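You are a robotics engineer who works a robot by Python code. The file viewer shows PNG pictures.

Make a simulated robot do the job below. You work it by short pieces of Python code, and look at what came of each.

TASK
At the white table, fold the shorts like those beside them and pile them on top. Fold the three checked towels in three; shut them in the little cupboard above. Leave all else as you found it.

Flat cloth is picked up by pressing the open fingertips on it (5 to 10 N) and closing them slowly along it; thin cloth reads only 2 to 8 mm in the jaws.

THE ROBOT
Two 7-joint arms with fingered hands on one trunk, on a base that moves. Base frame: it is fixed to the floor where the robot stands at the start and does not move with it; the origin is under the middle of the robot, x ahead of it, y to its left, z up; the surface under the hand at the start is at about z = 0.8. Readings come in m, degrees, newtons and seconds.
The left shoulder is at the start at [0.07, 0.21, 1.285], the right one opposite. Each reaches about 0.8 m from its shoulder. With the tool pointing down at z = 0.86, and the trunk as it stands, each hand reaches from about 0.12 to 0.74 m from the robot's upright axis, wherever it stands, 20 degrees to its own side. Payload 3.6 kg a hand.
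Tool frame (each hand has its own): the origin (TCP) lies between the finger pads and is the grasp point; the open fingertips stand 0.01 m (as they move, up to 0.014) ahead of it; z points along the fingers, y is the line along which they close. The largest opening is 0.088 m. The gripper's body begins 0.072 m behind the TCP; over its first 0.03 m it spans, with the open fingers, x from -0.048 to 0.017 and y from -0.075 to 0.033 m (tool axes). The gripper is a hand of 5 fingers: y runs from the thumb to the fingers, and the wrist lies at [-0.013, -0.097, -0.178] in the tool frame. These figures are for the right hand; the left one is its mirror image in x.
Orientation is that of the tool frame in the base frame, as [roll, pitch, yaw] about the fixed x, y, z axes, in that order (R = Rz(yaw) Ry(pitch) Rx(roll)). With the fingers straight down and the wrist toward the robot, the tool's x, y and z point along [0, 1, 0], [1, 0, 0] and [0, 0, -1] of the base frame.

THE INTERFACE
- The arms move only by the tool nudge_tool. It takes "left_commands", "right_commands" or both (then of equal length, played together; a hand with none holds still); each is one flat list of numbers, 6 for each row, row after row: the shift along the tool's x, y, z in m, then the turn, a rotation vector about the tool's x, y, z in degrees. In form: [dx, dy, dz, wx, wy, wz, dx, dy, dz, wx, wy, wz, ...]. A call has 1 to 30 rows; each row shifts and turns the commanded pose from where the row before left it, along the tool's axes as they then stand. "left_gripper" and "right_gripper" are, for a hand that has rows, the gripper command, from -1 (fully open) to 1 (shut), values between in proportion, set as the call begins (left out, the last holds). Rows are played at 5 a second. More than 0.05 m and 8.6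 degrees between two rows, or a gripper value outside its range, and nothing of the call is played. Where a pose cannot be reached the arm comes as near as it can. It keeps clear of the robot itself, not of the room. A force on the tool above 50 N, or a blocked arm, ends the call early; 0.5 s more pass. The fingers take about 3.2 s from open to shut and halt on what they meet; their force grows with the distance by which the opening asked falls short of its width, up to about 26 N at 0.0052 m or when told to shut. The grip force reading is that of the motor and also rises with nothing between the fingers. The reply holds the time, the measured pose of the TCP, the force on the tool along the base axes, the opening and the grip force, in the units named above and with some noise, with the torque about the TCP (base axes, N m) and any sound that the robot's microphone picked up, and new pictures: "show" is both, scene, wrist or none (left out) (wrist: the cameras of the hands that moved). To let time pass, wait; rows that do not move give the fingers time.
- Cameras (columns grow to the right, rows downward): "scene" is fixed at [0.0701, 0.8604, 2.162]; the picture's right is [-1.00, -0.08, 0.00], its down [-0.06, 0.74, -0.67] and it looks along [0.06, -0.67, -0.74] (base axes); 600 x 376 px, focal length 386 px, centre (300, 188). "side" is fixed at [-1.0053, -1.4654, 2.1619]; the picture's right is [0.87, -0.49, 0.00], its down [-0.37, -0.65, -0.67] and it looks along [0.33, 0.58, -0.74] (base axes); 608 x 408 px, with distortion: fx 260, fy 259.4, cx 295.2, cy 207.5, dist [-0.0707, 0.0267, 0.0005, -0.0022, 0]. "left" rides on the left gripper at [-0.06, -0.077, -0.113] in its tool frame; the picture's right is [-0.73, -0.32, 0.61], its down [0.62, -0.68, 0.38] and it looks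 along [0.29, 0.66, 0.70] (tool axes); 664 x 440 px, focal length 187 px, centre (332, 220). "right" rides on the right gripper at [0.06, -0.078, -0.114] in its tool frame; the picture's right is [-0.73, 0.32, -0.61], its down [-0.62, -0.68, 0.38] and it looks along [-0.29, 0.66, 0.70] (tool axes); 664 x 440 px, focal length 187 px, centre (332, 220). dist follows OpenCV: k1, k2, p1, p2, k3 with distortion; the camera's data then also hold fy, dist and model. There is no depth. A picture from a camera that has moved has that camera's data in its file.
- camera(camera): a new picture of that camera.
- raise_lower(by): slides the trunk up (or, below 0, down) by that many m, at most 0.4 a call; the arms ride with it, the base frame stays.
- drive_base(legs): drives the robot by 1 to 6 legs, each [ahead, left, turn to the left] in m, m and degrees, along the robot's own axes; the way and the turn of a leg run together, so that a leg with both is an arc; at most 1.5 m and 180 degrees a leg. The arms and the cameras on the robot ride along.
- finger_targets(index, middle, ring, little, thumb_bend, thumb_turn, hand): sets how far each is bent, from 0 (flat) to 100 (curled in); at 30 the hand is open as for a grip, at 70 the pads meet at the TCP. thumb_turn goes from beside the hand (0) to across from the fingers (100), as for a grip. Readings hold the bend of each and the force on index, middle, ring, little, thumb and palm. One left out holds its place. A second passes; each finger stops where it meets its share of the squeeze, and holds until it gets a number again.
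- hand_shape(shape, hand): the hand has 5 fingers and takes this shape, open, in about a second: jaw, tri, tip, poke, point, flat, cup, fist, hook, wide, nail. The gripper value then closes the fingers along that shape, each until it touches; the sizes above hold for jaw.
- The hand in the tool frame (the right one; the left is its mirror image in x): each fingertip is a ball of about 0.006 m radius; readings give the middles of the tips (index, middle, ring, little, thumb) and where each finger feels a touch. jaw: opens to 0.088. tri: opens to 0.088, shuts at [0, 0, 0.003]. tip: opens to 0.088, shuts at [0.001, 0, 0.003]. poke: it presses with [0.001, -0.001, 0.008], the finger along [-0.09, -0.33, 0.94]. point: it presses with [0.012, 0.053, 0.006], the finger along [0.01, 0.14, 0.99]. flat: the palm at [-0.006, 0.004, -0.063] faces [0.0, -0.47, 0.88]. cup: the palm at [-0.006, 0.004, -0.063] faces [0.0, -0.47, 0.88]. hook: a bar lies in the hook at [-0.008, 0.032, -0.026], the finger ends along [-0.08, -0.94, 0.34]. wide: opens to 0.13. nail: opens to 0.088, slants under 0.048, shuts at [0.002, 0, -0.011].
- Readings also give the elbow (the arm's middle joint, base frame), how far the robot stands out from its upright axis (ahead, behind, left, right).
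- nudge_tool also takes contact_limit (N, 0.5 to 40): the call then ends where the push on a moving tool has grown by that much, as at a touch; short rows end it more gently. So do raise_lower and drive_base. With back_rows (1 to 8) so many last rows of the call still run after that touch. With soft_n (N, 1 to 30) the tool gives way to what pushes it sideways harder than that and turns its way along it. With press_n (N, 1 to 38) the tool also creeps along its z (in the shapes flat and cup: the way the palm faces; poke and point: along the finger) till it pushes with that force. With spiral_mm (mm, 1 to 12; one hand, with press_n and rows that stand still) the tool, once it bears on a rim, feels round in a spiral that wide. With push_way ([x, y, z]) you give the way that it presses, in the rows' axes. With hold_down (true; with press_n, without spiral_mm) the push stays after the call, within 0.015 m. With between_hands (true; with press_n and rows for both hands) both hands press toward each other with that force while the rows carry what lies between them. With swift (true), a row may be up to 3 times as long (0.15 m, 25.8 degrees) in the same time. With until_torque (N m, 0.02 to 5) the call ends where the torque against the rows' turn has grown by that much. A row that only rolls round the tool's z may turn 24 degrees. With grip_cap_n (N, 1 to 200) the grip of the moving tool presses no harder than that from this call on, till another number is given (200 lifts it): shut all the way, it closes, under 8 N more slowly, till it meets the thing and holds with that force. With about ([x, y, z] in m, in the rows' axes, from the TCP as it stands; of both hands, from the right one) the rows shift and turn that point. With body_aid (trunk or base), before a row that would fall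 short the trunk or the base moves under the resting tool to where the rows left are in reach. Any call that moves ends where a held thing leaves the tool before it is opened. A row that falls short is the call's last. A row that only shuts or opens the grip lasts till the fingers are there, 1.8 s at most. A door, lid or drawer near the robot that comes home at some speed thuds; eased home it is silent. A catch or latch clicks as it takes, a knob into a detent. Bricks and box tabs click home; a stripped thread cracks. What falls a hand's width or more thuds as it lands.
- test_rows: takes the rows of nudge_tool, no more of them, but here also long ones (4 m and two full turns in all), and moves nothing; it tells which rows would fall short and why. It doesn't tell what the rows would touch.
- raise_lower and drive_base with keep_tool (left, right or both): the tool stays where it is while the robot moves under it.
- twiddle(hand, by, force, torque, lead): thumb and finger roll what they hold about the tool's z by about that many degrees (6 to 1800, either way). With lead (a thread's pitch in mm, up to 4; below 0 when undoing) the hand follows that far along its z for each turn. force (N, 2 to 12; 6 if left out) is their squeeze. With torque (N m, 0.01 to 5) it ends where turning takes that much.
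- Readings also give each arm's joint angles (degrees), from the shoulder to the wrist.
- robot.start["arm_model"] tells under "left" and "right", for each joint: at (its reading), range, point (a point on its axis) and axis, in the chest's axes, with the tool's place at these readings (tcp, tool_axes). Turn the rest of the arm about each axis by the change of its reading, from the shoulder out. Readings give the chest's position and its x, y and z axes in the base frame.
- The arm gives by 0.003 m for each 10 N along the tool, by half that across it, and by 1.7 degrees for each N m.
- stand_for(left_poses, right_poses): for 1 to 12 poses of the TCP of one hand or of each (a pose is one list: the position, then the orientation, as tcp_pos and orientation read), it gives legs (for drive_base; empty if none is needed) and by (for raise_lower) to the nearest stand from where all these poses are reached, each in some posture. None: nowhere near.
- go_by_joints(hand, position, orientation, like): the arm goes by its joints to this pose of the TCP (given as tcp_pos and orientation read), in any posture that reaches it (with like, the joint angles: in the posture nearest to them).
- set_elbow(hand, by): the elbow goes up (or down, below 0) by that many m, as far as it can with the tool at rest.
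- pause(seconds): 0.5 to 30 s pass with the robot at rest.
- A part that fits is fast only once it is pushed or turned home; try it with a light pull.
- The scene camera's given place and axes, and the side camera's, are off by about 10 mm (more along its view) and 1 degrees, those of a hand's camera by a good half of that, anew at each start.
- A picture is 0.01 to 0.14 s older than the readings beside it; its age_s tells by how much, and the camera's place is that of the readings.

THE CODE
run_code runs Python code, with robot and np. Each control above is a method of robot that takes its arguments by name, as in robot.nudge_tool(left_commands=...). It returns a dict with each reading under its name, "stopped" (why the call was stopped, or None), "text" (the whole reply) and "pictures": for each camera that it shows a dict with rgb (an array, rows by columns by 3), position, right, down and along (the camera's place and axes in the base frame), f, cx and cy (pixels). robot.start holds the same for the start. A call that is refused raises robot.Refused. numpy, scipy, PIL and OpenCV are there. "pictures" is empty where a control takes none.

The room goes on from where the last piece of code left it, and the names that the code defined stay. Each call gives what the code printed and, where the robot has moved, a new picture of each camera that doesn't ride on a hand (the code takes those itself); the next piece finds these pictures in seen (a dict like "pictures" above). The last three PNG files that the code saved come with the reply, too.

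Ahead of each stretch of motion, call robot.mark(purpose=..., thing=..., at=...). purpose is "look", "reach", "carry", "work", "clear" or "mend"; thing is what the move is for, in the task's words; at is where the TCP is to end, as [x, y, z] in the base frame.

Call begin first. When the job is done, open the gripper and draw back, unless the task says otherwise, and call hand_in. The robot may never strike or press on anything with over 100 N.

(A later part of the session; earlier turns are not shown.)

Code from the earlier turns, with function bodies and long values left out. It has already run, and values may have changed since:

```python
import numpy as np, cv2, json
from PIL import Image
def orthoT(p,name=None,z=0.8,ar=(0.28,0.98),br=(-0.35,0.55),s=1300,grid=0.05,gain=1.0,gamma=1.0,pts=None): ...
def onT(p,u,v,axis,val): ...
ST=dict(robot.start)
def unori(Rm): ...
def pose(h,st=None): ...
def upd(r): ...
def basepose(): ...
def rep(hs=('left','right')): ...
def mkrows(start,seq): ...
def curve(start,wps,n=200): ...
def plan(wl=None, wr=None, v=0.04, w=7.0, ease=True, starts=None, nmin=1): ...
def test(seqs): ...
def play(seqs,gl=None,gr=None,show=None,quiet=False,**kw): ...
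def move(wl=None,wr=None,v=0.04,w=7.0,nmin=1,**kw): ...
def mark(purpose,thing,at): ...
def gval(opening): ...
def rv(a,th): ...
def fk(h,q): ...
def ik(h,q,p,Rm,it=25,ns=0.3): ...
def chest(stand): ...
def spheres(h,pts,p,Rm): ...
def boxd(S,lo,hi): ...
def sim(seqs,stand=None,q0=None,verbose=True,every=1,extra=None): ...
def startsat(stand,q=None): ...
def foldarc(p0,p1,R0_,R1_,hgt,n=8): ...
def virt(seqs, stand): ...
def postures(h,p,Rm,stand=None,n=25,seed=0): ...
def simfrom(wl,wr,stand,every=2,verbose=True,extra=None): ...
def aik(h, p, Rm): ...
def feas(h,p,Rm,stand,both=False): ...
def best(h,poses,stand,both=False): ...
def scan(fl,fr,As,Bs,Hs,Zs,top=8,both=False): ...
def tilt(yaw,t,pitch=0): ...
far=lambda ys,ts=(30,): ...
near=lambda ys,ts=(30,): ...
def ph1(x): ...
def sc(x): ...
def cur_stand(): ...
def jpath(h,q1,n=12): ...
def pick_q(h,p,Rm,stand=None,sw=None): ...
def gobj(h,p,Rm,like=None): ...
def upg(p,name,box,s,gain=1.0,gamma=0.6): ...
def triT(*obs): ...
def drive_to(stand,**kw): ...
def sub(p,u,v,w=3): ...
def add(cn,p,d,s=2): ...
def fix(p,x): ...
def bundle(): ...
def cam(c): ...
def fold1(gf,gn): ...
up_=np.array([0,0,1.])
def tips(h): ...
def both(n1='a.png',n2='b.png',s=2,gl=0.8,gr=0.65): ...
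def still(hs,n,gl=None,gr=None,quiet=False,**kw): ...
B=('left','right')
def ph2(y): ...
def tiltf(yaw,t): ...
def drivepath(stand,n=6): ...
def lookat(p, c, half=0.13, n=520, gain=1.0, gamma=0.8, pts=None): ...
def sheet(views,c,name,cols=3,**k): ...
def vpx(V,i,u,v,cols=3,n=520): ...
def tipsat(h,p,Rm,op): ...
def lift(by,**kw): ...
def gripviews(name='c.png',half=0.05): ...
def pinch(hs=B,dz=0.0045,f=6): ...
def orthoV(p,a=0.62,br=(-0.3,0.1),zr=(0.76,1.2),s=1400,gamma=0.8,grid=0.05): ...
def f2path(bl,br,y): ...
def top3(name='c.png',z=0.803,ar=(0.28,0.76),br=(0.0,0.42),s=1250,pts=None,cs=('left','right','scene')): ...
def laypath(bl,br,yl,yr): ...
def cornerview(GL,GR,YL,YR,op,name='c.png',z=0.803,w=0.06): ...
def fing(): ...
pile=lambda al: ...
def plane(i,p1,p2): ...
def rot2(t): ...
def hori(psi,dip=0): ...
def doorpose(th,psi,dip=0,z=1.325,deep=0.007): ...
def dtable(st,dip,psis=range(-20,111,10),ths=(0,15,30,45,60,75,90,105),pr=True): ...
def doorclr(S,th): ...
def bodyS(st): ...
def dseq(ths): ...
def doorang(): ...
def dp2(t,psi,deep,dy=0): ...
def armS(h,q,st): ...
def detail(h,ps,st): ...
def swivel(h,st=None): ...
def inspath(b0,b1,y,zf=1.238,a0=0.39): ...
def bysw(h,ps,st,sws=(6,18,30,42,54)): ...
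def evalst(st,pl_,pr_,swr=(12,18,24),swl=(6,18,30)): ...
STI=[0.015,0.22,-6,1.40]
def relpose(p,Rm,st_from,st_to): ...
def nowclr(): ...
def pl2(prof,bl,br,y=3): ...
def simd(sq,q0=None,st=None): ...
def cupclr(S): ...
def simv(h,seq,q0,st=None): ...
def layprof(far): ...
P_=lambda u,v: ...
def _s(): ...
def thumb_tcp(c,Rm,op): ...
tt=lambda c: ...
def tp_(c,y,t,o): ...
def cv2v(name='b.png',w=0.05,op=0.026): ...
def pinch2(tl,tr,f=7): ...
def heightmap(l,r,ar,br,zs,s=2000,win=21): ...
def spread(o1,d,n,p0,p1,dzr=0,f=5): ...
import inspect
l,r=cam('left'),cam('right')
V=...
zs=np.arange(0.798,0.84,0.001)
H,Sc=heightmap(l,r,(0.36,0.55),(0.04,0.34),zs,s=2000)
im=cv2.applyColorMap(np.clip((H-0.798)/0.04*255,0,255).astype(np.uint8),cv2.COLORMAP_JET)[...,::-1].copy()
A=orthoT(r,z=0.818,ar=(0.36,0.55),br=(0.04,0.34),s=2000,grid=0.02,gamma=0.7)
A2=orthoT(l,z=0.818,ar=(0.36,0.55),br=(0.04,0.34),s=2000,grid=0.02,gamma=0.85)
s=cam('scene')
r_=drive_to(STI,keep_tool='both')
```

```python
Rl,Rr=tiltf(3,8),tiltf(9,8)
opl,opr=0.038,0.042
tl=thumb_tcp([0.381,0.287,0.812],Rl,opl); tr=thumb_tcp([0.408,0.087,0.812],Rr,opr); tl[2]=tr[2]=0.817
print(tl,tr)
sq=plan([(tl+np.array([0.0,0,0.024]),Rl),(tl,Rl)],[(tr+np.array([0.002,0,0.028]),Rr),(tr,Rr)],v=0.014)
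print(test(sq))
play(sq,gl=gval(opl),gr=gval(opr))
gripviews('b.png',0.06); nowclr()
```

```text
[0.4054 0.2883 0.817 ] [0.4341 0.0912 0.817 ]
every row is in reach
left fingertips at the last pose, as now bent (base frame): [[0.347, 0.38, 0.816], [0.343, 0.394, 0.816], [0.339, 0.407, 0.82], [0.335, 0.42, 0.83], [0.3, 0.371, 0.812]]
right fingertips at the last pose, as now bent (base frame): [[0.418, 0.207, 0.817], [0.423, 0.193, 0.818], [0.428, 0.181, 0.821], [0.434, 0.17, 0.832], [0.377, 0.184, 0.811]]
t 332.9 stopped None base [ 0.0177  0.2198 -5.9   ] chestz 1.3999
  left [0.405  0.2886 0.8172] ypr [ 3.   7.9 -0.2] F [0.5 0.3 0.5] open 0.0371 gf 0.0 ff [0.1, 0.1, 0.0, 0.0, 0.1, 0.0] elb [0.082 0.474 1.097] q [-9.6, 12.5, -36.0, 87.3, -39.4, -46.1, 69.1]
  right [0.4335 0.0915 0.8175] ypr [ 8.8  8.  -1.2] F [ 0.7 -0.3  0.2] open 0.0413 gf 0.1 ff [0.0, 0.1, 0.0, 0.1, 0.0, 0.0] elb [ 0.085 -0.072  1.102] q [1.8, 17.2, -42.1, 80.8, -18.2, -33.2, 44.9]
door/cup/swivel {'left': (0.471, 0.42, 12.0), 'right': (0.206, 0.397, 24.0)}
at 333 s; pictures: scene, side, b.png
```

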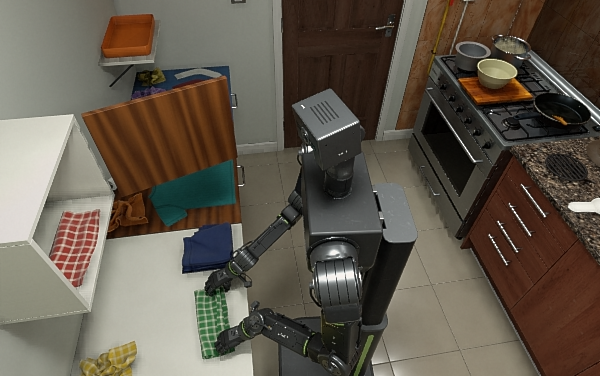

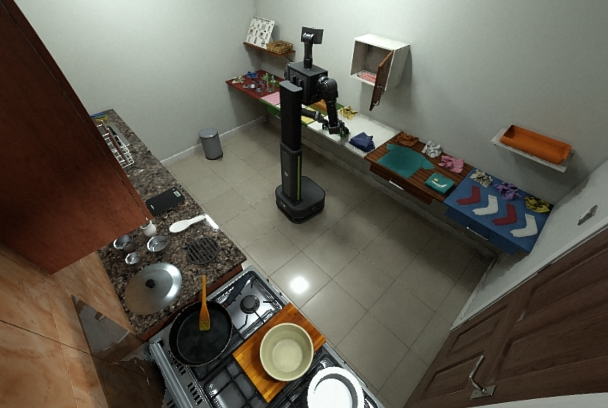

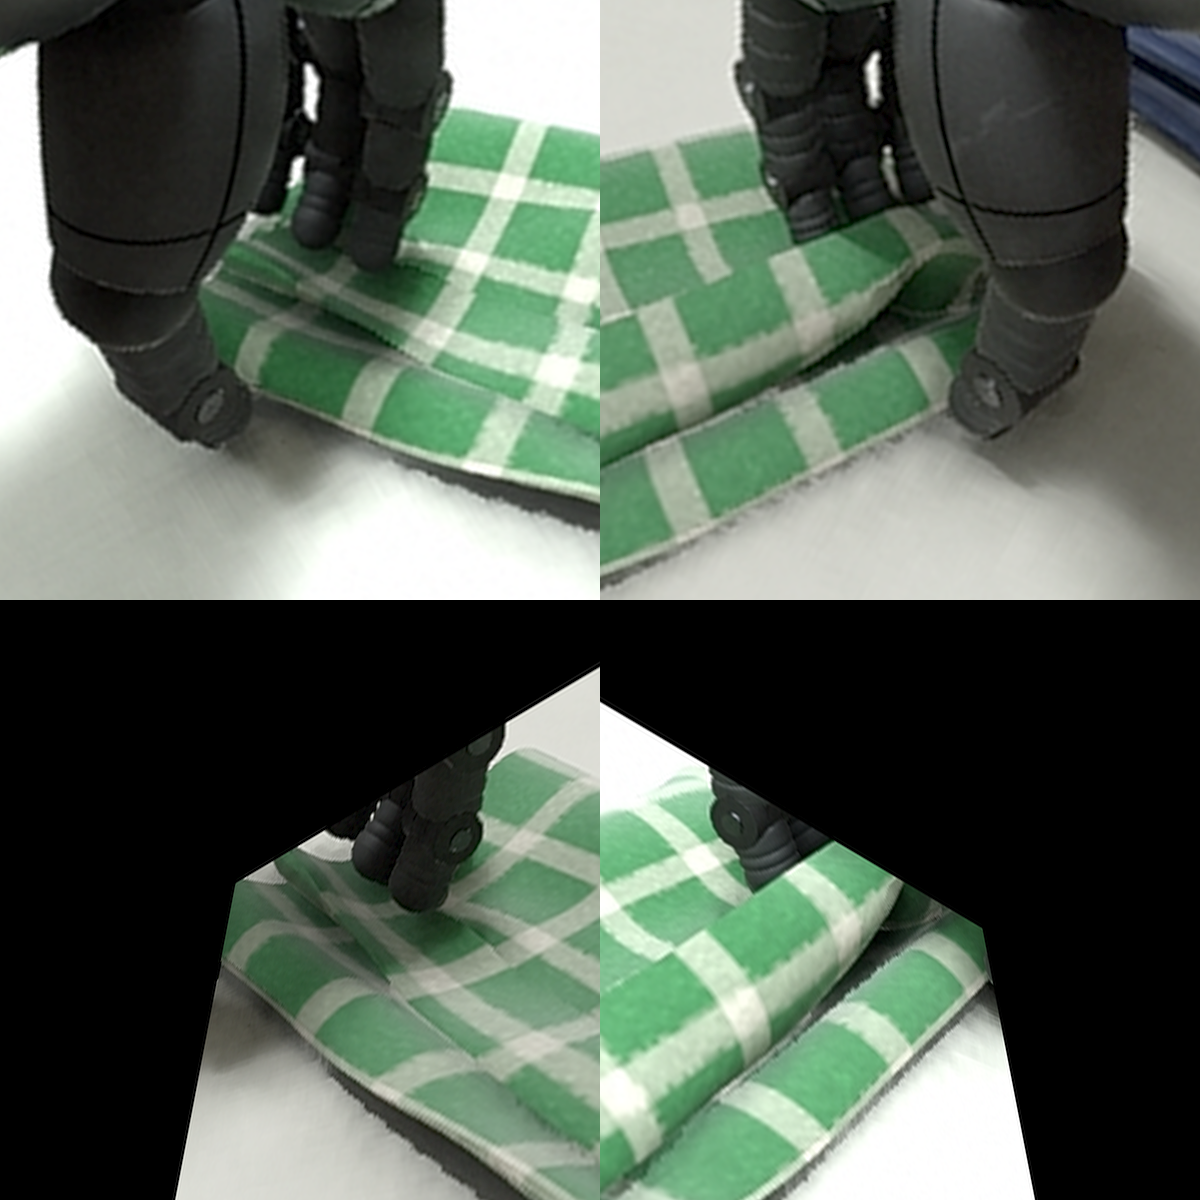

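```python
def pinch3(hs=B,dz=0.0048,f=4,cap=10):
    w_={h:[(pose(h)[0]-dz*up_,pose(h)[1])] for h in hs}
    move(w_.get('left'),w_.get('right'),v=0.003,press_n=f,nmin=4,quiet=True,grip_cap_n=cap)
    print([ (h,round(pose(h)[0][2],4),round(ST[h+'_force'][2],1)) for h in hs])
    still(hs,2,gl=1 if 'left' in hs else None,gr=1 if 'right' in hs else None,press_n=f); fing()
pinch3()
mark('carry','green towel',[0.745,0.227,1.28])
pl,pr=pose('left')[0],pose('right')[0]
move([(pl+np.array([0.008,-0.001,0.04]),tiltf(1,11))],[(pr+np.array([-0.002,0.0,0.04]),tiltf(6,11))],v=0.015); fing()
gripviews('b.png',0.07); nowclr()
```

```text
[('left', np.float64(0.8143), 8.7), ('right', np.float64(0.813), 9.8)]
t 336.7 stopped None base [ 0.0177  0.2198 -5.9   ] chestz 1.3999
  left [0.4044 0.288  0.8146] ypr [ 3.   8.  -0.2] F [ 0.2 -0.7  4.8] open 0.0 gf 9.6 ff [0.0, 0.0, 0.0, 0.1, 0.0, 0.1] elb [0.083 0.472 1.097] q [-9.6, 12.1, -35.9, 86.4, -39.9, -45.5, 69.5]
  right [0.4335 0.0918 0.812 ] ypr [ 8.8  8.  -1.2] F [-0.8  0.2  2.5] open 0.0 gf 10.1 ff [0.0, 0.0, 0.0, 0.1, 0.0, 0.1] elb [ 0.087 -0.068  1.101] q [2.0, 16.5, -41.8, 79.0, -18.9, -32.0, 45.2]
left 9.6 0.0 [[-0.0063, 0.0019, 0.0034], [0.0101, 0.0035, 0.004], [-0.0012, -0.0116, 0.0045]]
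right 10.1 0.0 [[0.0078, 0.0, 0.0025], [-0.009, -0.0002, 0.0033], [0.0005, -0.0099, 0.0024]]
t 338.2 stopped None base [ 0.0177  0.2198 -5.9   ] chestz 1.3999
  left [0.4128 0.2876 0.8535] ypr [ 1.3 10.9 -0.3] F [ 0.1  0.2 -0.5] open 0.0 gf 10.0 ff [0.0, 0.0, 0.0, 0.0, 0.1, 0.1] elb [0.077 0.486 1.1  ] q [-11.0, 14.5, -35.8, 95.3, -38.3, -48.3, 65.2]
  right [0.432  0.091  0.8507] ypr [ 6.5 10.9 -1.3] F [ 0.5  0.6 -0.1] open 0.0 gf 9.9 ff [0.0, 0.0, 0.0, 0.0, 0.1, 0.0] elb [ 0.066 -0.074  1.102] q [-2.0, 17.9, -39.3, 89.6, -21.4, -37.4, 45.7]
left 10.0 0.0 [[-0.0046, 0.0031, 0.0039], [0.011, 0.0041, 0.0052], [-0.0005, -0.0096, 0.0045]]
right 9.9 0.0 [[0.0065, 0.0015, 0.0027], [-0.0094, 0.0, 0.0042], [-0.0012, -0.0089, 0.0022]]
door/cup/swivel {'left': (0.455, 0.39, 12.0), 'right': (0.217, 0.378, 24.0)}
at 338 s; pictures: scene, side, b.png
```

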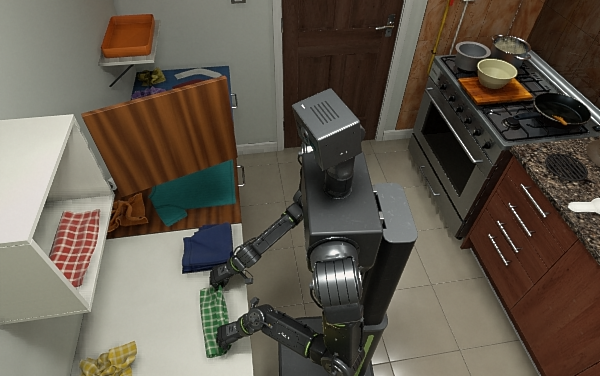

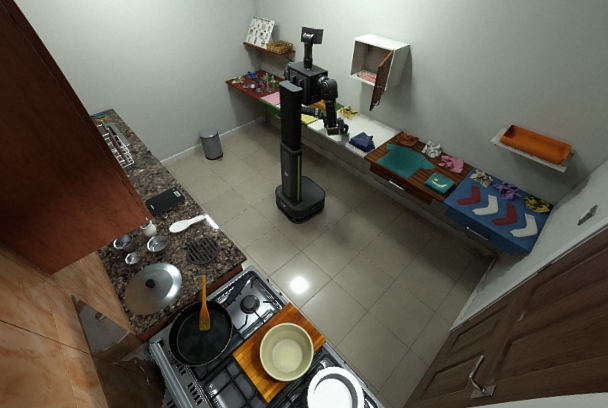

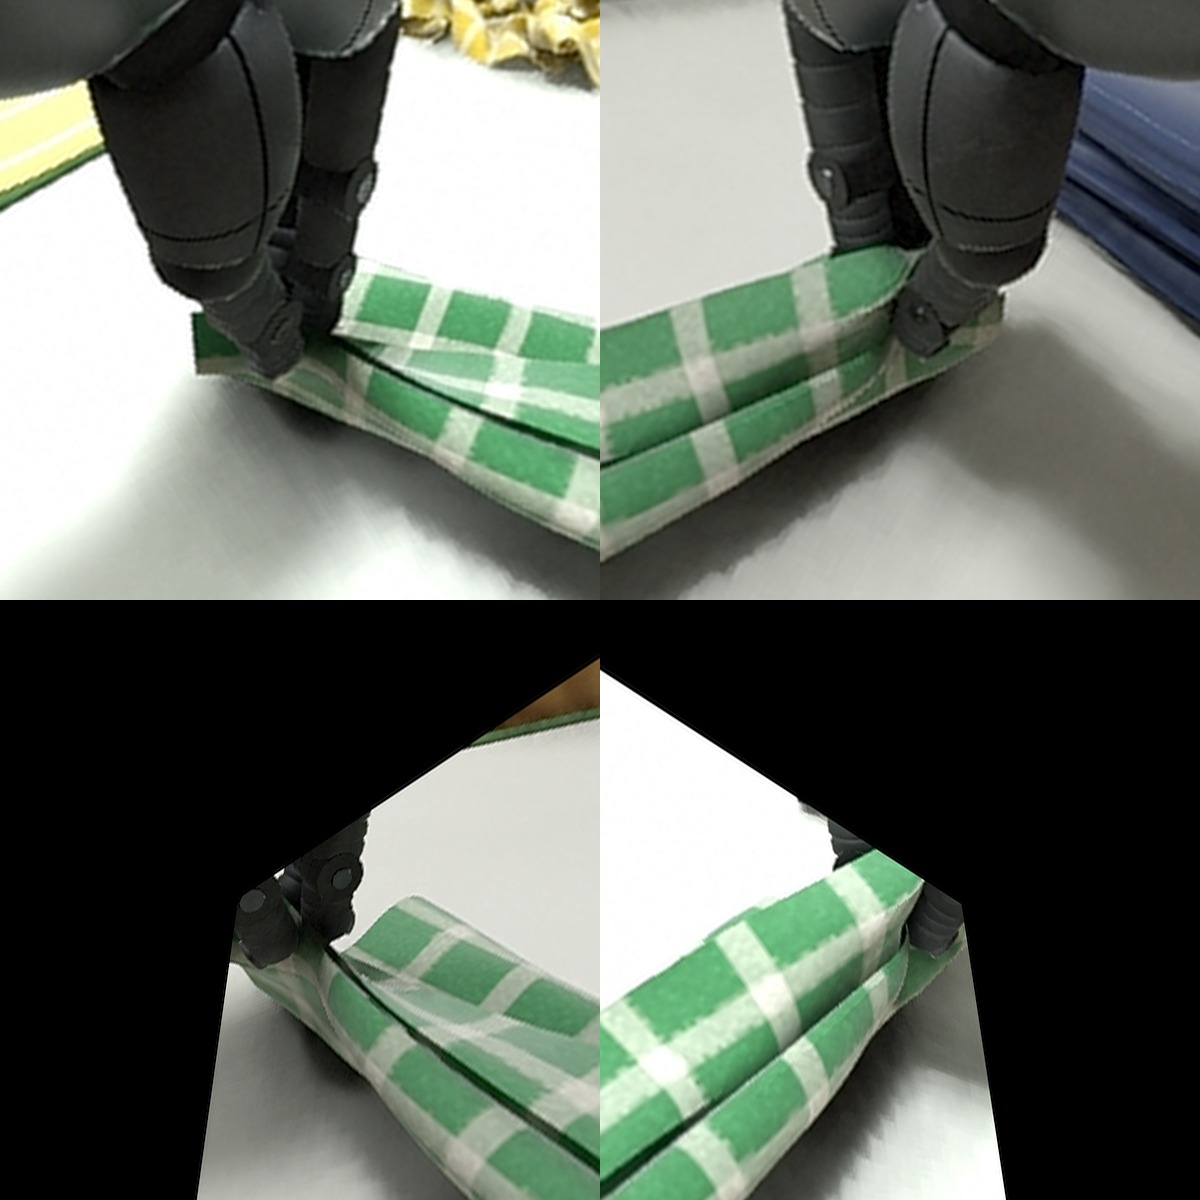

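```python
prof=[(0.45,0.96,19),(0.58,1.16,40),(0.625,1.27,47)]
wl=[([a,b_,z],tiltf(y_,t)) for (a,z,t),b_,y_ in zip(prof,(0.275,0.238,0.222),(-1,0,1))]
wr=[([a+d_,b_-0.198,z],tiltf(y_,t)) for (a,z,t),b_,y_,d_ in zip(prof,(0.275,0.238,0.222),(4,3,2),(0.004,0,0))]
sq=plan(wl,wr,v=0.035,w=6)
print(len(sq['left']),test(sq)[:60]); o,q=simd(sq); print(np.round(o[:,[2,4,7,8,9]],3)); print(q)
prof2=[(0.648,1.372,52),(0.70,1.385,54),(0.78,1.385,54),(0.846,1.372,54),(0.826,1.338,53),(0.79,1.302,51),(0.76,1.28,48),(0.745,1.278,48)]
wl2=[([a,0.222,z],tiltf(1,t)) for a,z,t in prof2]; wr2=[([a,0.024,z],tiltf(2,t)) for a,z,t in prof2]
sq2=plan(wl2,wr2,v=0.025,starts={'left':(np.array(wl[-1][0]),wl[-1][1]),'right':(np.array(wr[-1][0]),wr[-1][1])})
o2,q2=simd(sq2,q0=q); print(np.round(o2[:,[0,2,4,5,7,8,9]],3))
```

```text
16 every row is in reach
left fingertips at the last pose, as n
left err 0.000 margin 16 door 0.258 (elbow 0.429) cup 0.068
right err 0.000 margin 27 door 0.050 (elbow 0.050) cup 0.068
[[0.449 0.382 0.214 0.214 0.37 ]
 [0.431 0.356 0.204 0.204 0.347]
 [0.415 0.33  0.193 0.193 0.323]
 [0.398 0.304 0.184 0.184 0.3  ]
 [0.382 0.274 0.173 0.174 0.273]
 [0.366 0.245 0.161 0.162 0.245]
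 [0.35  0.215 0.149 0.15  0.215]
 [0.334 0.186 0.137 0.137 0.186]
 [0.32  0.157 0.123 0.123 0.157]
 [0.306 0.13  0.111 0.111 0.13 ]
 [0.294 0.106 0.099 0.099 0.106]
 [0.283 0.087 0.088 0.088 0.087]
 [0.275 0.075 0.077 0.077 0.075]
 [0.267 0.068 0.065 0.065 0.068]
 [0.261 0.071 0.055 0.055 0.071]
 [0.258 0.074 0.05  0.05  0.074]]
{'left': array([ 25.3121,  -1.1243, -28.9891, 113.0086, -34.9435, -64.8007,  34.2299]), 'right': array([ 30.3323,  24.3057, -27.7433, 114.8136,  -4.0418, -54.1151,  34.8752])}
left err 0.000 margin 11 door 0.208 (elbow 0.377) cup 0.020
right err 0.000 margin 21 door 0.004 (elbow 0.004) cup 0.024
[[0.    0.258 0.074 0.    0.046 0.046 0.082]
 [0.    0.258 0.074 0.    0.039 0.039 0.085]
 [0.    0.257 0.071 0.    0.026 0.026 0.083]
 [0.    0.255 0.067 0.    0.013 0.013 0.079]
 [0.    0.25  0.058 0.    0.006 0.006 0.071]
 [0.    0.243 0.044 0.    0.006 0.006 0.06 ]
 [0.    0.236 0.035 0.    0.008 0.008 0.053]
 [0.    0.228 0.033 0.    0.011 0.011 0.048]
 [0.    0.22  0.026 0.    0.015 0.015 0.043]
 [0.    0.214 0.026 0.    0.02  0.02  0.043]
 [0.    0.209 0.024 0.    0.027 0.027 0.039]
 [0.    0.208 0.023 0.    0.032 0.038 0.038]
 [0.    0.208 0.02  0.    0.03  0.047 0.033]
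 [0.    0.208 0.02  0.    0.031 0.046 0.034]
 [0.    0.208 0.023 0.    0.031 0.041 0.037]
 [0.    0.208 0.023 0.    0.031 0.031 0.038]
 [0.    0.21  0.025 0.    0.023 0.023 0.039]
 [0.    0.213 0.026 0.    0.015 0.015 0.031]
 [0.    0.218 0.024 0.    0.007 0.007 0.024]
 [0.    0.22  0.024 0.    0.004 0.004 0.024]]
at 338 s; pictures: scene, side
```

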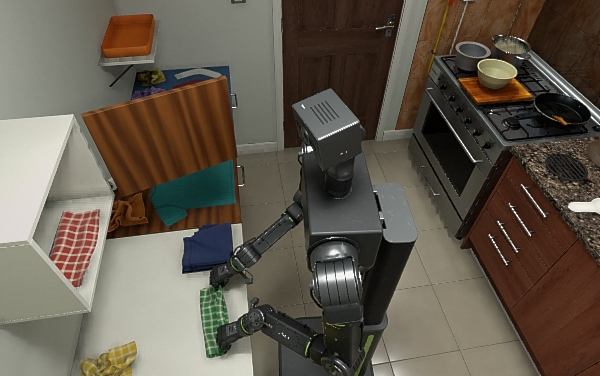

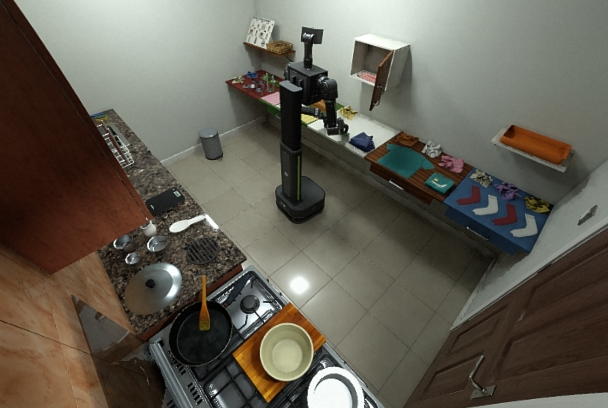

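```python
play(sq); fing(); nowclr()
both()
o2,q2=simd(sq2)
```

```text
t 342.5 stopped None base [ 0.0177  0.2198 -5.9   ] chestz 1.4001
  left [0.6239 0.2211 1.2702] ypr [ 1.7 47.2 -1.5] F [-1.8 -0.2 -0.2] open 0.0 gf 9.7 ff [0.0, 0.0, 0.0, 0.0, 0.0, 0.0] elb [0.28  0.42  1.147] q [30.2, 6.1, -35.5, 112.9, -32.7, -69.6, 42.7]
  right [0.6249 0.0234 1.2695] ypr [ 2.9 47.1 -2.1] F [1.6 0.8 1.2] open 0.0 gf 9.7 ff [0.0, 0.1, 0.0, 0.0, 0.0, 0.0] elb [ 0.217 -0.13   1.17 ] q [30.8, 25.0, -28.2, 114.7, -4.2, -53.7, 35.9]
left 9.7 0.0 [[-0.0046, 0.0031, 0.0039], [0.011, 0.0041, 0.0052], [-0.0005, -0.0096, 0.0045]]
right 9.7 0.0 [[0.0065, 0.0015, 0.0027], [-0.0094, 0.0, 0.0042], [-0.0012, -0.0089, 0.0022]]
door/cup/swivel {'left': (0.257, 0.075, 24.0), 'right': (0.047, 0.075, 36.0)}
left err 0.000 margin 11 door 0.208 (elbow 0.377) cup 0.020
right err 0.000 margin 21 door 0.004 (elbow 0.004) cup 0.024
at 343 s; pictures: scene, side, a.png, b.png
```

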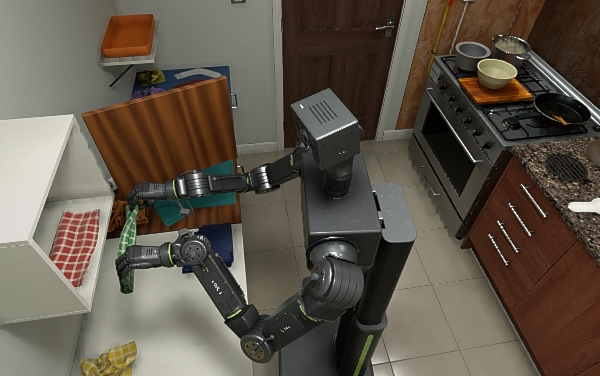

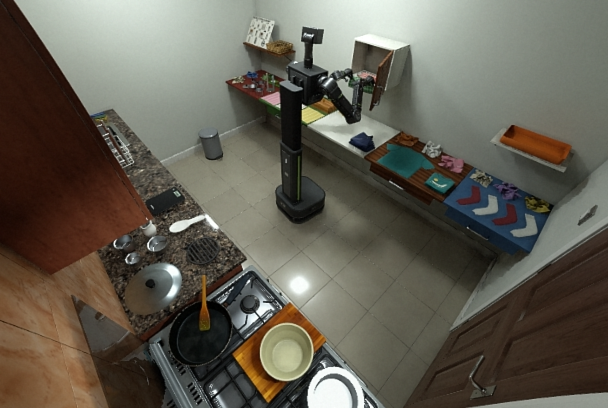

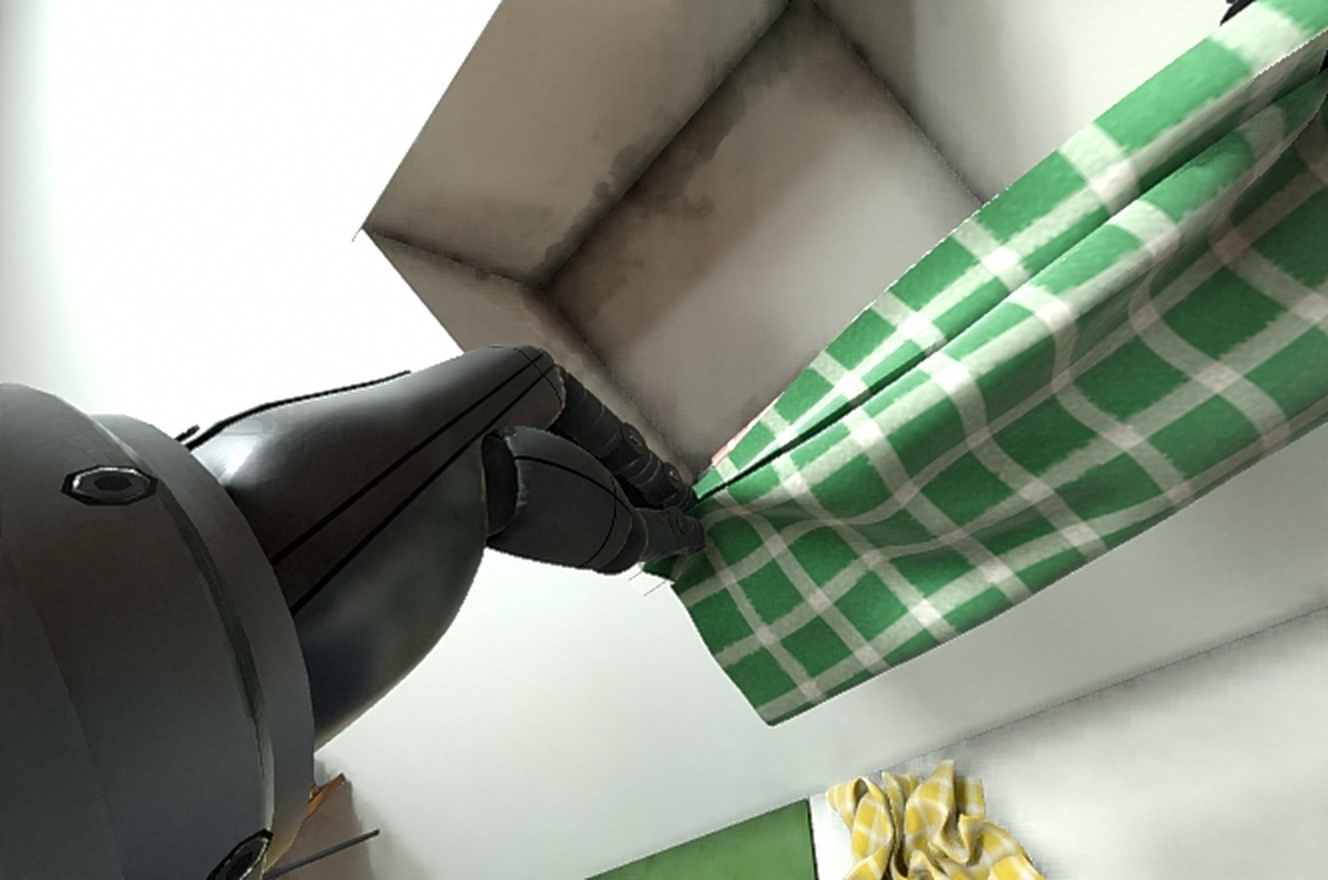

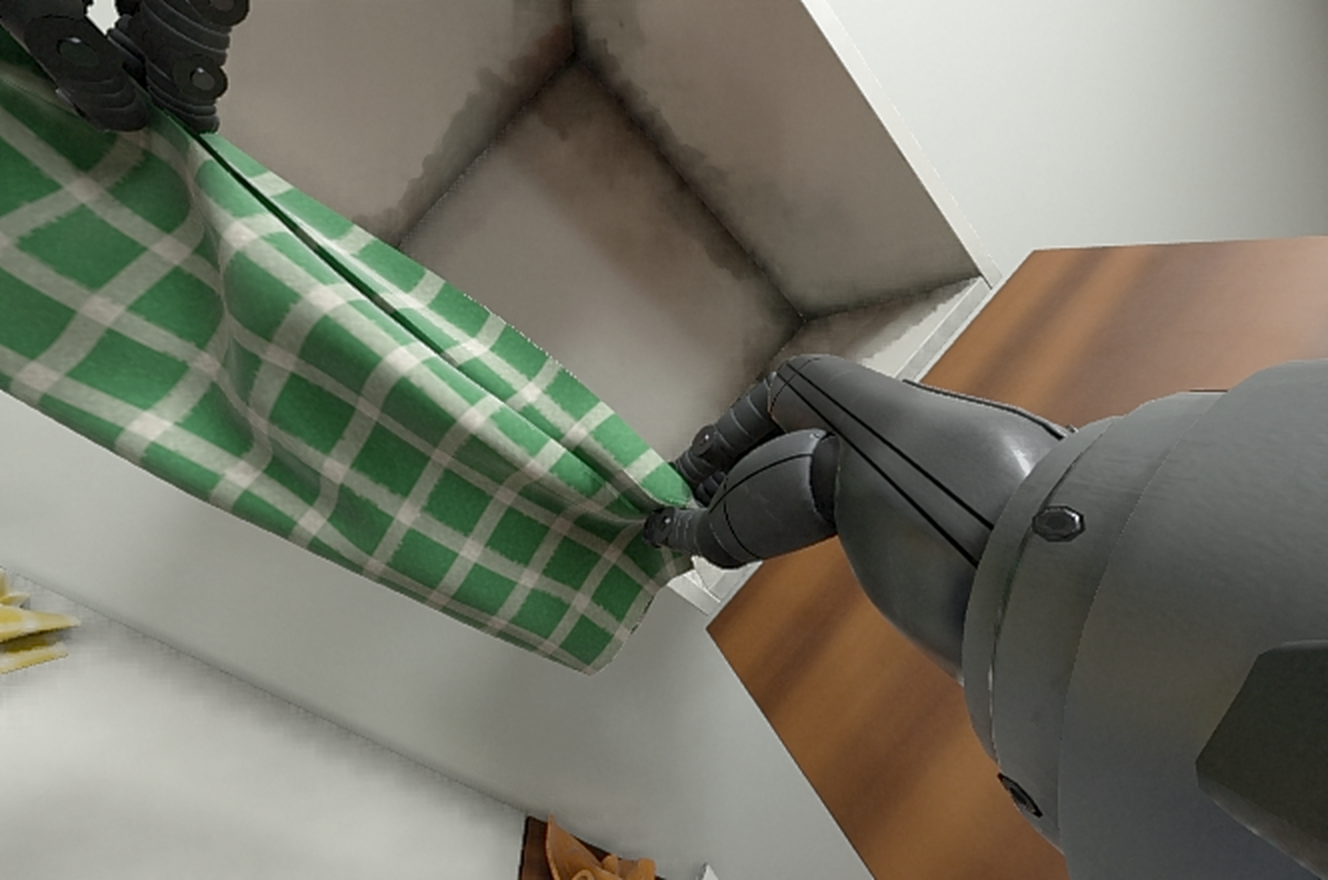

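```python
r_=upd(robot.set_elbow(hand='right',by=-0.055)); print(r_['stopped']); rep(B); nowclr()
l,r=cam('left'),cam('right')
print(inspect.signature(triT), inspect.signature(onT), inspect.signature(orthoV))
sq2=plan(wl2,wr2,v=0.025)
o2,q2=simd(sq2); print(np.round(o2[:,[0,2,4,5,7,8,9]],3)); print(test(sq2)[:40])
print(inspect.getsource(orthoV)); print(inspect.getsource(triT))
```

```text
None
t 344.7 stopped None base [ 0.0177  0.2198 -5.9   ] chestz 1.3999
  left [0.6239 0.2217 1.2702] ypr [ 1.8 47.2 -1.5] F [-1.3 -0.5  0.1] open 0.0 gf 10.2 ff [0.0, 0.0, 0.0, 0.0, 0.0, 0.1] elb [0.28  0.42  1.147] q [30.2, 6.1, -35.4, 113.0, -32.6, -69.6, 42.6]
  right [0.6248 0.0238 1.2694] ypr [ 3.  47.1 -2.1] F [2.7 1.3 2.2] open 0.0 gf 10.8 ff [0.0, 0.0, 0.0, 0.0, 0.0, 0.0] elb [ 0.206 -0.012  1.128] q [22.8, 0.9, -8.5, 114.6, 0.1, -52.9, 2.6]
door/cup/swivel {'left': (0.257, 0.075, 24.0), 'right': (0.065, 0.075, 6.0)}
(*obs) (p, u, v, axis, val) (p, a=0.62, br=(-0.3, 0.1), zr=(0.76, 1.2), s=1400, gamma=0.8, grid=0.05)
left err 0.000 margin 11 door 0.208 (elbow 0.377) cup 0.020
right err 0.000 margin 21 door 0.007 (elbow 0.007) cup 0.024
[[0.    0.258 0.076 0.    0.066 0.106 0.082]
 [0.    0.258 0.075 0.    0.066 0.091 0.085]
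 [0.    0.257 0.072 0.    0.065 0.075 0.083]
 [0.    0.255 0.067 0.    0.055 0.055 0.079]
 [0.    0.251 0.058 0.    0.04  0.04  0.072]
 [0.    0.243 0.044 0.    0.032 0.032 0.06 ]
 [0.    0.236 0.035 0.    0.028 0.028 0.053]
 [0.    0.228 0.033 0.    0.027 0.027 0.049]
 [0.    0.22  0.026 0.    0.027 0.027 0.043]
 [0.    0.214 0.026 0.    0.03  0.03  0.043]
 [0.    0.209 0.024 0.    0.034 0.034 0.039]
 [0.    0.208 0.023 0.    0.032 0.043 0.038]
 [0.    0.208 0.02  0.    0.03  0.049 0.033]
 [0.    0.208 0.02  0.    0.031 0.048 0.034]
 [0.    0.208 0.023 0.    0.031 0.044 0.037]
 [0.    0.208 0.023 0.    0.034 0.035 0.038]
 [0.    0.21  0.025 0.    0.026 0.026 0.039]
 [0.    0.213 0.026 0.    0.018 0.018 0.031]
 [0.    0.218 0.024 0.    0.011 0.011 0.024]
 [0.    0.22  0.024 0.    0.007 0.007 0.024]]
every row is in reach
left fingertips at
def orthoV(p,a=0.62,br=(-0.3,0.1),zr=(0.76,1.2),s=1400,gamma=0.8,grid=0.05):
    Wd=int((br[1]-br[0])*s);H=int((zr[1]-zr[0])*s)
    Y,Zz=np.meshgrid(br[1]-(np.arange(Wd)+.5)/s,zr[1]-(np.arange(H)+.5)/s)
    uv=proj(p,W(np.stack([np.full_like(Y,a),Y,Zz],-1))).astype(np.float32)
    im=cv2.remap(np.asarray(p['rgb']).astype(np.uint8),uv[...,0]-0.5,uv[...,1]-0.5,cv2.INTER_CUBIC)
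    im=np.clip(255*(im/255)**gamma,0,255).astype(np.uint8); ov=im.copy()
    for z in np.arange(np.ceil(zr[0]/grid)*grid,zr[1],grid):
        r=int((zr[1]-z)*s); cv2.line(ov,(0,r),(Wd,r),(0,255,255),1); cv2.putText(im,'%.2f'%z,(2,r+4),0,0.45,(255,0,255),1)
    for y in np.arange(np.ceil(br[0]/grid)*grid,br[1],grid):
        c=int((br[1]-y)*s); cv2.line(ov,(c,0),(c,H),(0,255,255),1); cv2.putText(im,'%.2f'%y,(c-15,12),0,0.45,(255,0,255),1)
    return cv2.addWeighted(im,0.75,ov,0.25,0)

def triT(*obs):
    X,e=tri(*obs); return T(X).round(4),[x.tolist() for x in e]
at 345 s; pictures: scene, side
```

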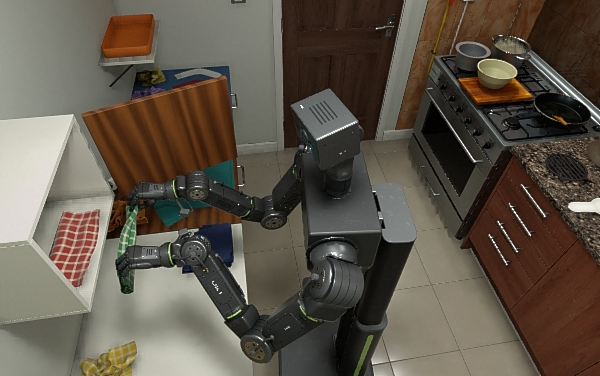

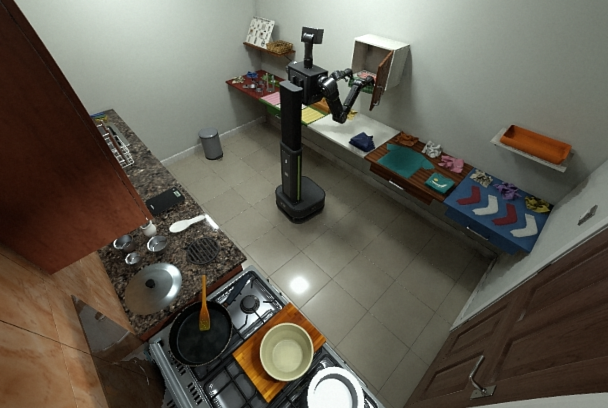

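```python
sq=plan(wl2[:2],wr2[:2],v=0.03)
play(sq); fing(); nowclr()
l,r=cam('left'),cam('right')
Image.fromarray(np.hstack([orthoV(l,a=0.705,br=(-0.08,0.32),zr=(1.2,1.42),s=2300,grid=0.02),orthoV(r,a=0.705,br=(-0.08,0.32),zr=(1.2,1.42),s=2300,grid=0.02,gamma=0.65)])).save('c.png')
both()
o2,q2=simd(plan(wl2[2:],wr2[2:],v=0.025)); print(np.round(o2[:,[2,4,7,8,9]],3))
```

```text
t 346.6 stopped None base [ 0.0177  0.2198 -5.9   ] chestz 1.4002
  left [0.6997 0.2215 1.3845] ypr [ 1.2 53.8 -1.2] F [-2.4 -0.5  0.1] open 0.0 gf 10.1 ff [0.0, 0.1, 0.0, 0.0, 0.0, 0.1] elb [0.354 0.404 1.221] q [49.7, 4.4, -32.0, 99.0, -25.2, -66.0, 40.0]
  right [0.6995 0.0241 1.3854] ypr [ 3.4 53.6 -3. ] F [1.8 0.4 1.2] open 0.0 gf 9.8 ff [0.1, 0.0, 0.0, 0.0, 0.1, 0.0] elb [ 0.296 -0.076  1.217] q [47.6, 12.3, -20.8, 99.0, 0.8, -52.0, 21.1]
left 10.1 0.0 [[-0.0046, 0.0031, 0.0039], [0.0095, 0.0038, 0.0045], [-0.0005, -0.0096, 0.0045]]
right 9.8 0.0 [[0.0065, 0.0015, 0.0027], [-0.0094, 0.0, 0.0042], [-0.0012, -0.0089, 0.0022]]
door/cup/swivel {'left': (0.234, 0.037, 24.0), 'right': (0.047, 0.051, 24.0)}
left err 0.000 margin 17 door 0.208 (elbow 0.376) cup 0.020
right err 0.000 margin 30 door 0.009 (elbow 0.009) cup 0.024
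[[0.232 0.034 0.044 0.044 0.052]
 [0.224 0.028 0.039 0.039 0.045]
 [0.217 0.026 0.037 0.037 0.043]
 [0.211 0.026 0.036 0.038 0.042]
 [0.208 0.023 0.036 0.042 0.038]
 [0.208 0.023 0.031 0.047 0.036]
 [0.209 0.02  0.029 0.052 0.033]
 [0.208 0.021 0.031 0.048 0.034]
 [0.208 0.023 0.032 0.044 0.038]
 [0.208 0.023 0.035 0.035 0.038]
 [0.21  0.025 0.027 0.027 0.04 ]
 [0.213 0.026 0.019 0.019 0.03 ]
 [0.218 0.024 0.012 0.012 0.024]
 [0.22  0.024 0.009 0.009 0.024]]
at 347 s; pictures: scene, side, c.png, a.png, b.png
```

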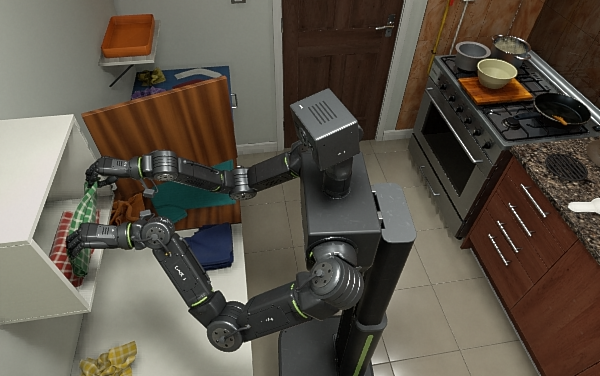

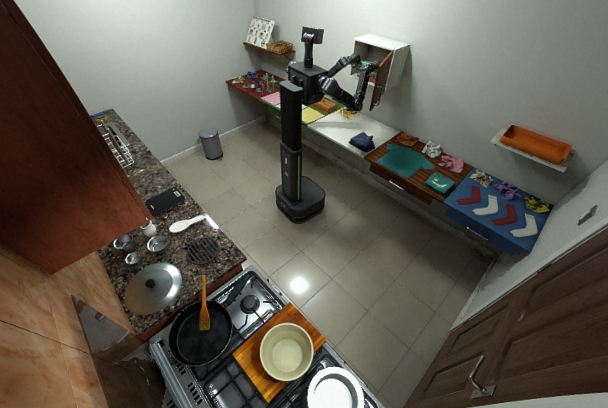

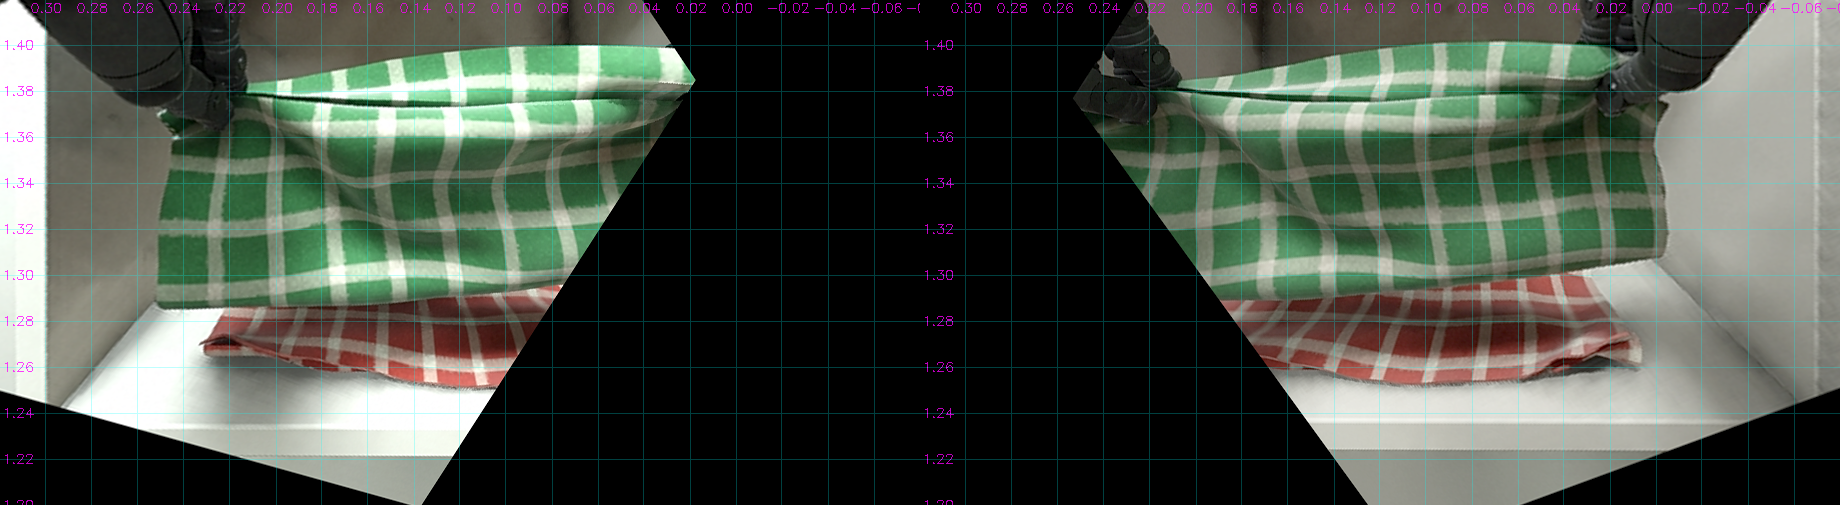

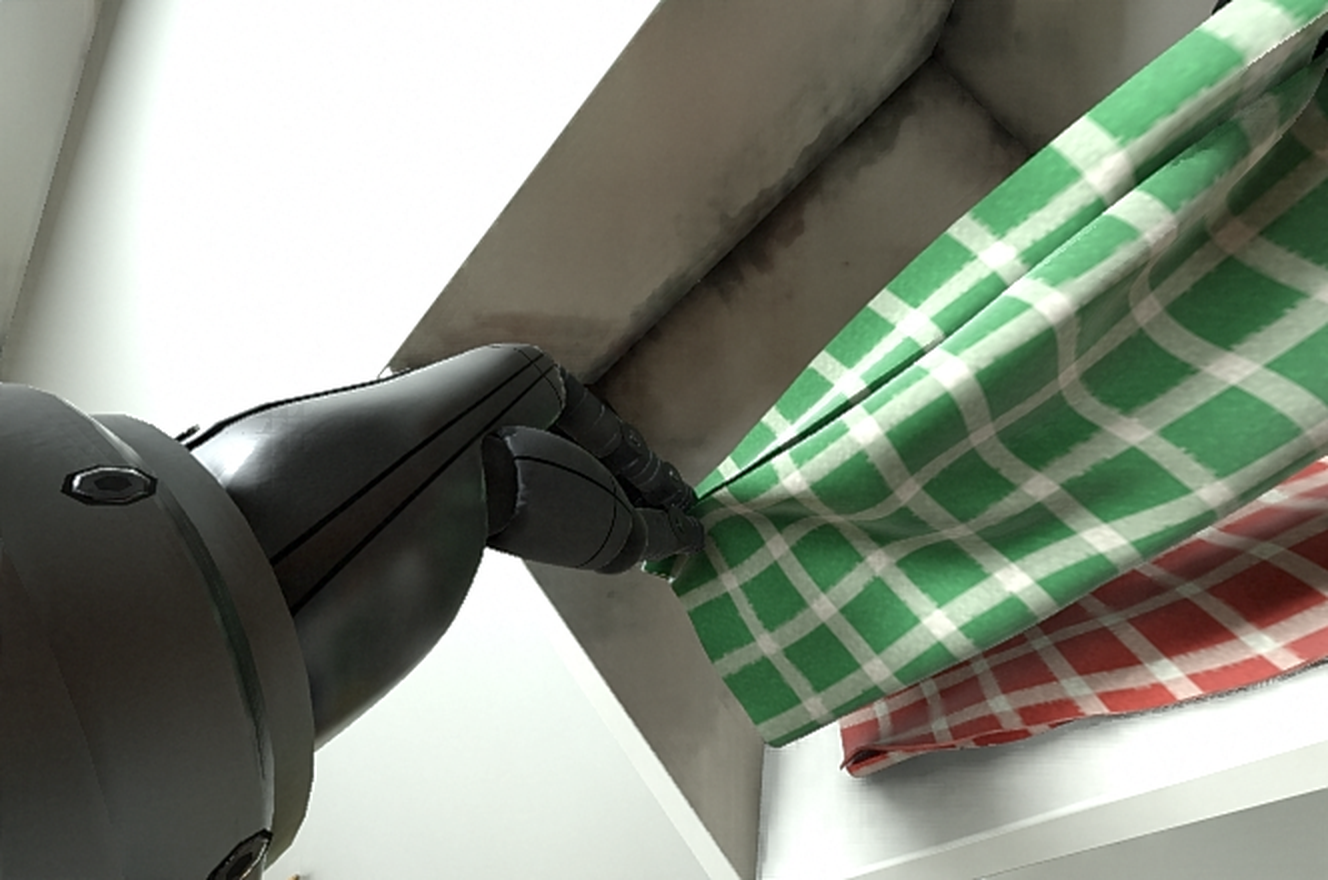

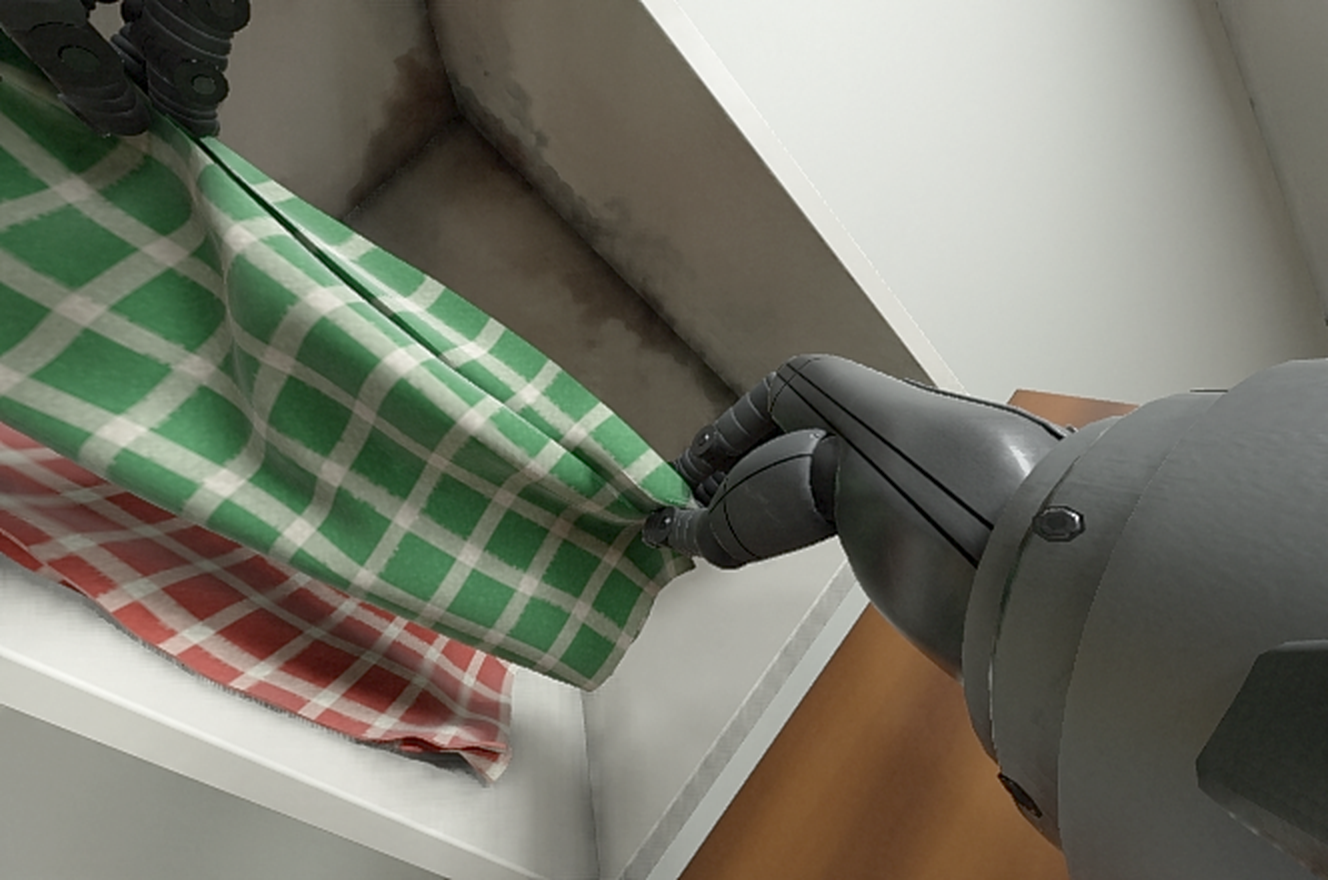

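```python
def wps(prof,bl=0.222,br=0.024): return [([a,bl,z],tiltf(1,t)) for a,z,t in prof],[([a,br,z],tiltf(2,t)) for a,z,t in prof]
wl_,wr_=wps([(0.78,1.383,54),(0.83,1.376,54),(0.843,1.355,54),(0.826,1.326,53)])
sq=plan(wl_,wr_,v=0.022); simd(sq)
play(sq); fing(); nowclr()
both()
wl_,wr_=wps([(0.791,1.296,51),(0.765,1.278,48),(0.752,1.276,48)])
sq=plan(wl_,wr_,v=0.018); o2,q2=simd(sq); print(np.round(o2[:,[2,4,7,8,9]],3))
```

```text
left err 0.000 margin 17 door 0.208 (elbow 0.379) cup 0.020
right err 0.000 margin 31 door 0.030 (elbow 0.035) cup 0.033
t 350.3 stopped None base [ 0.0177  0.2198 -5.9   ] chestz 1.4002
  left [0.8268 0.222  1.3265] ypr [ 1.8 52.8 -1.3] F [-1.5  0.7  0. ] open 0.0 gf 9.8 ff [0.0, 0.0, 0.1, 0.1, 0.1, 0.0] elb [0.389 0.396 1.284] q [63.7, 4.0, -40.4, 58.1, -28.4, -43.1, 62.0]
  right [0.8266 0.0242 1.3268] ypr [ 3.4 53.3 -2.8] F [2.9 1.  0.8] open 0.0 gf 10.3 ff [0.0, 0.1, 0.0, 0.1, 0.1, 0.1] elb [ 0.343 -0.042  1.283] q [62.6, 5.6, -27.4, 53.3, -4.4, -22.9, 28.9]
left 9.8 0.0 [[-0.0046, 0.0031, 0.0039], [0.0095, 0.0038, 0.0045], [-0.0005, -0.0096, 0.0045]]
right 10.3 0.0 [[0.0065, 0.0015, 0.0027], [-0.0094, 0.0, 0.0042], [-0.0012, -0.0089, 0.0022]]
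door/cup/swivel {'left': (0.206, 0.024, 36.0), 'right': (0.031, 0.036, 24.0)}
left err 0.000 margin 24 door 0.207 (elbow 0.389) cup 0.022
right err 0.000 margin 30 door 0.024 (elbow 0.024) cup 0.022
[[0.207 0.023 0.032 0.056 0.038]
 [0.208 0.023 0.034 0.052 0.038]
 [0.209 0.024 0.036 0.048 0.038]
 [0.211 0.026 0.036 0.04  0.034]
 [0.213 0.025 0.033 0.033 0.025]
 [0.216 0.022 0.027 0.027 0.022]
 [0.218 0.022 0.024 0.024 0.022]]
at 350 s; pictures: scene, side, a.png, b.png
```

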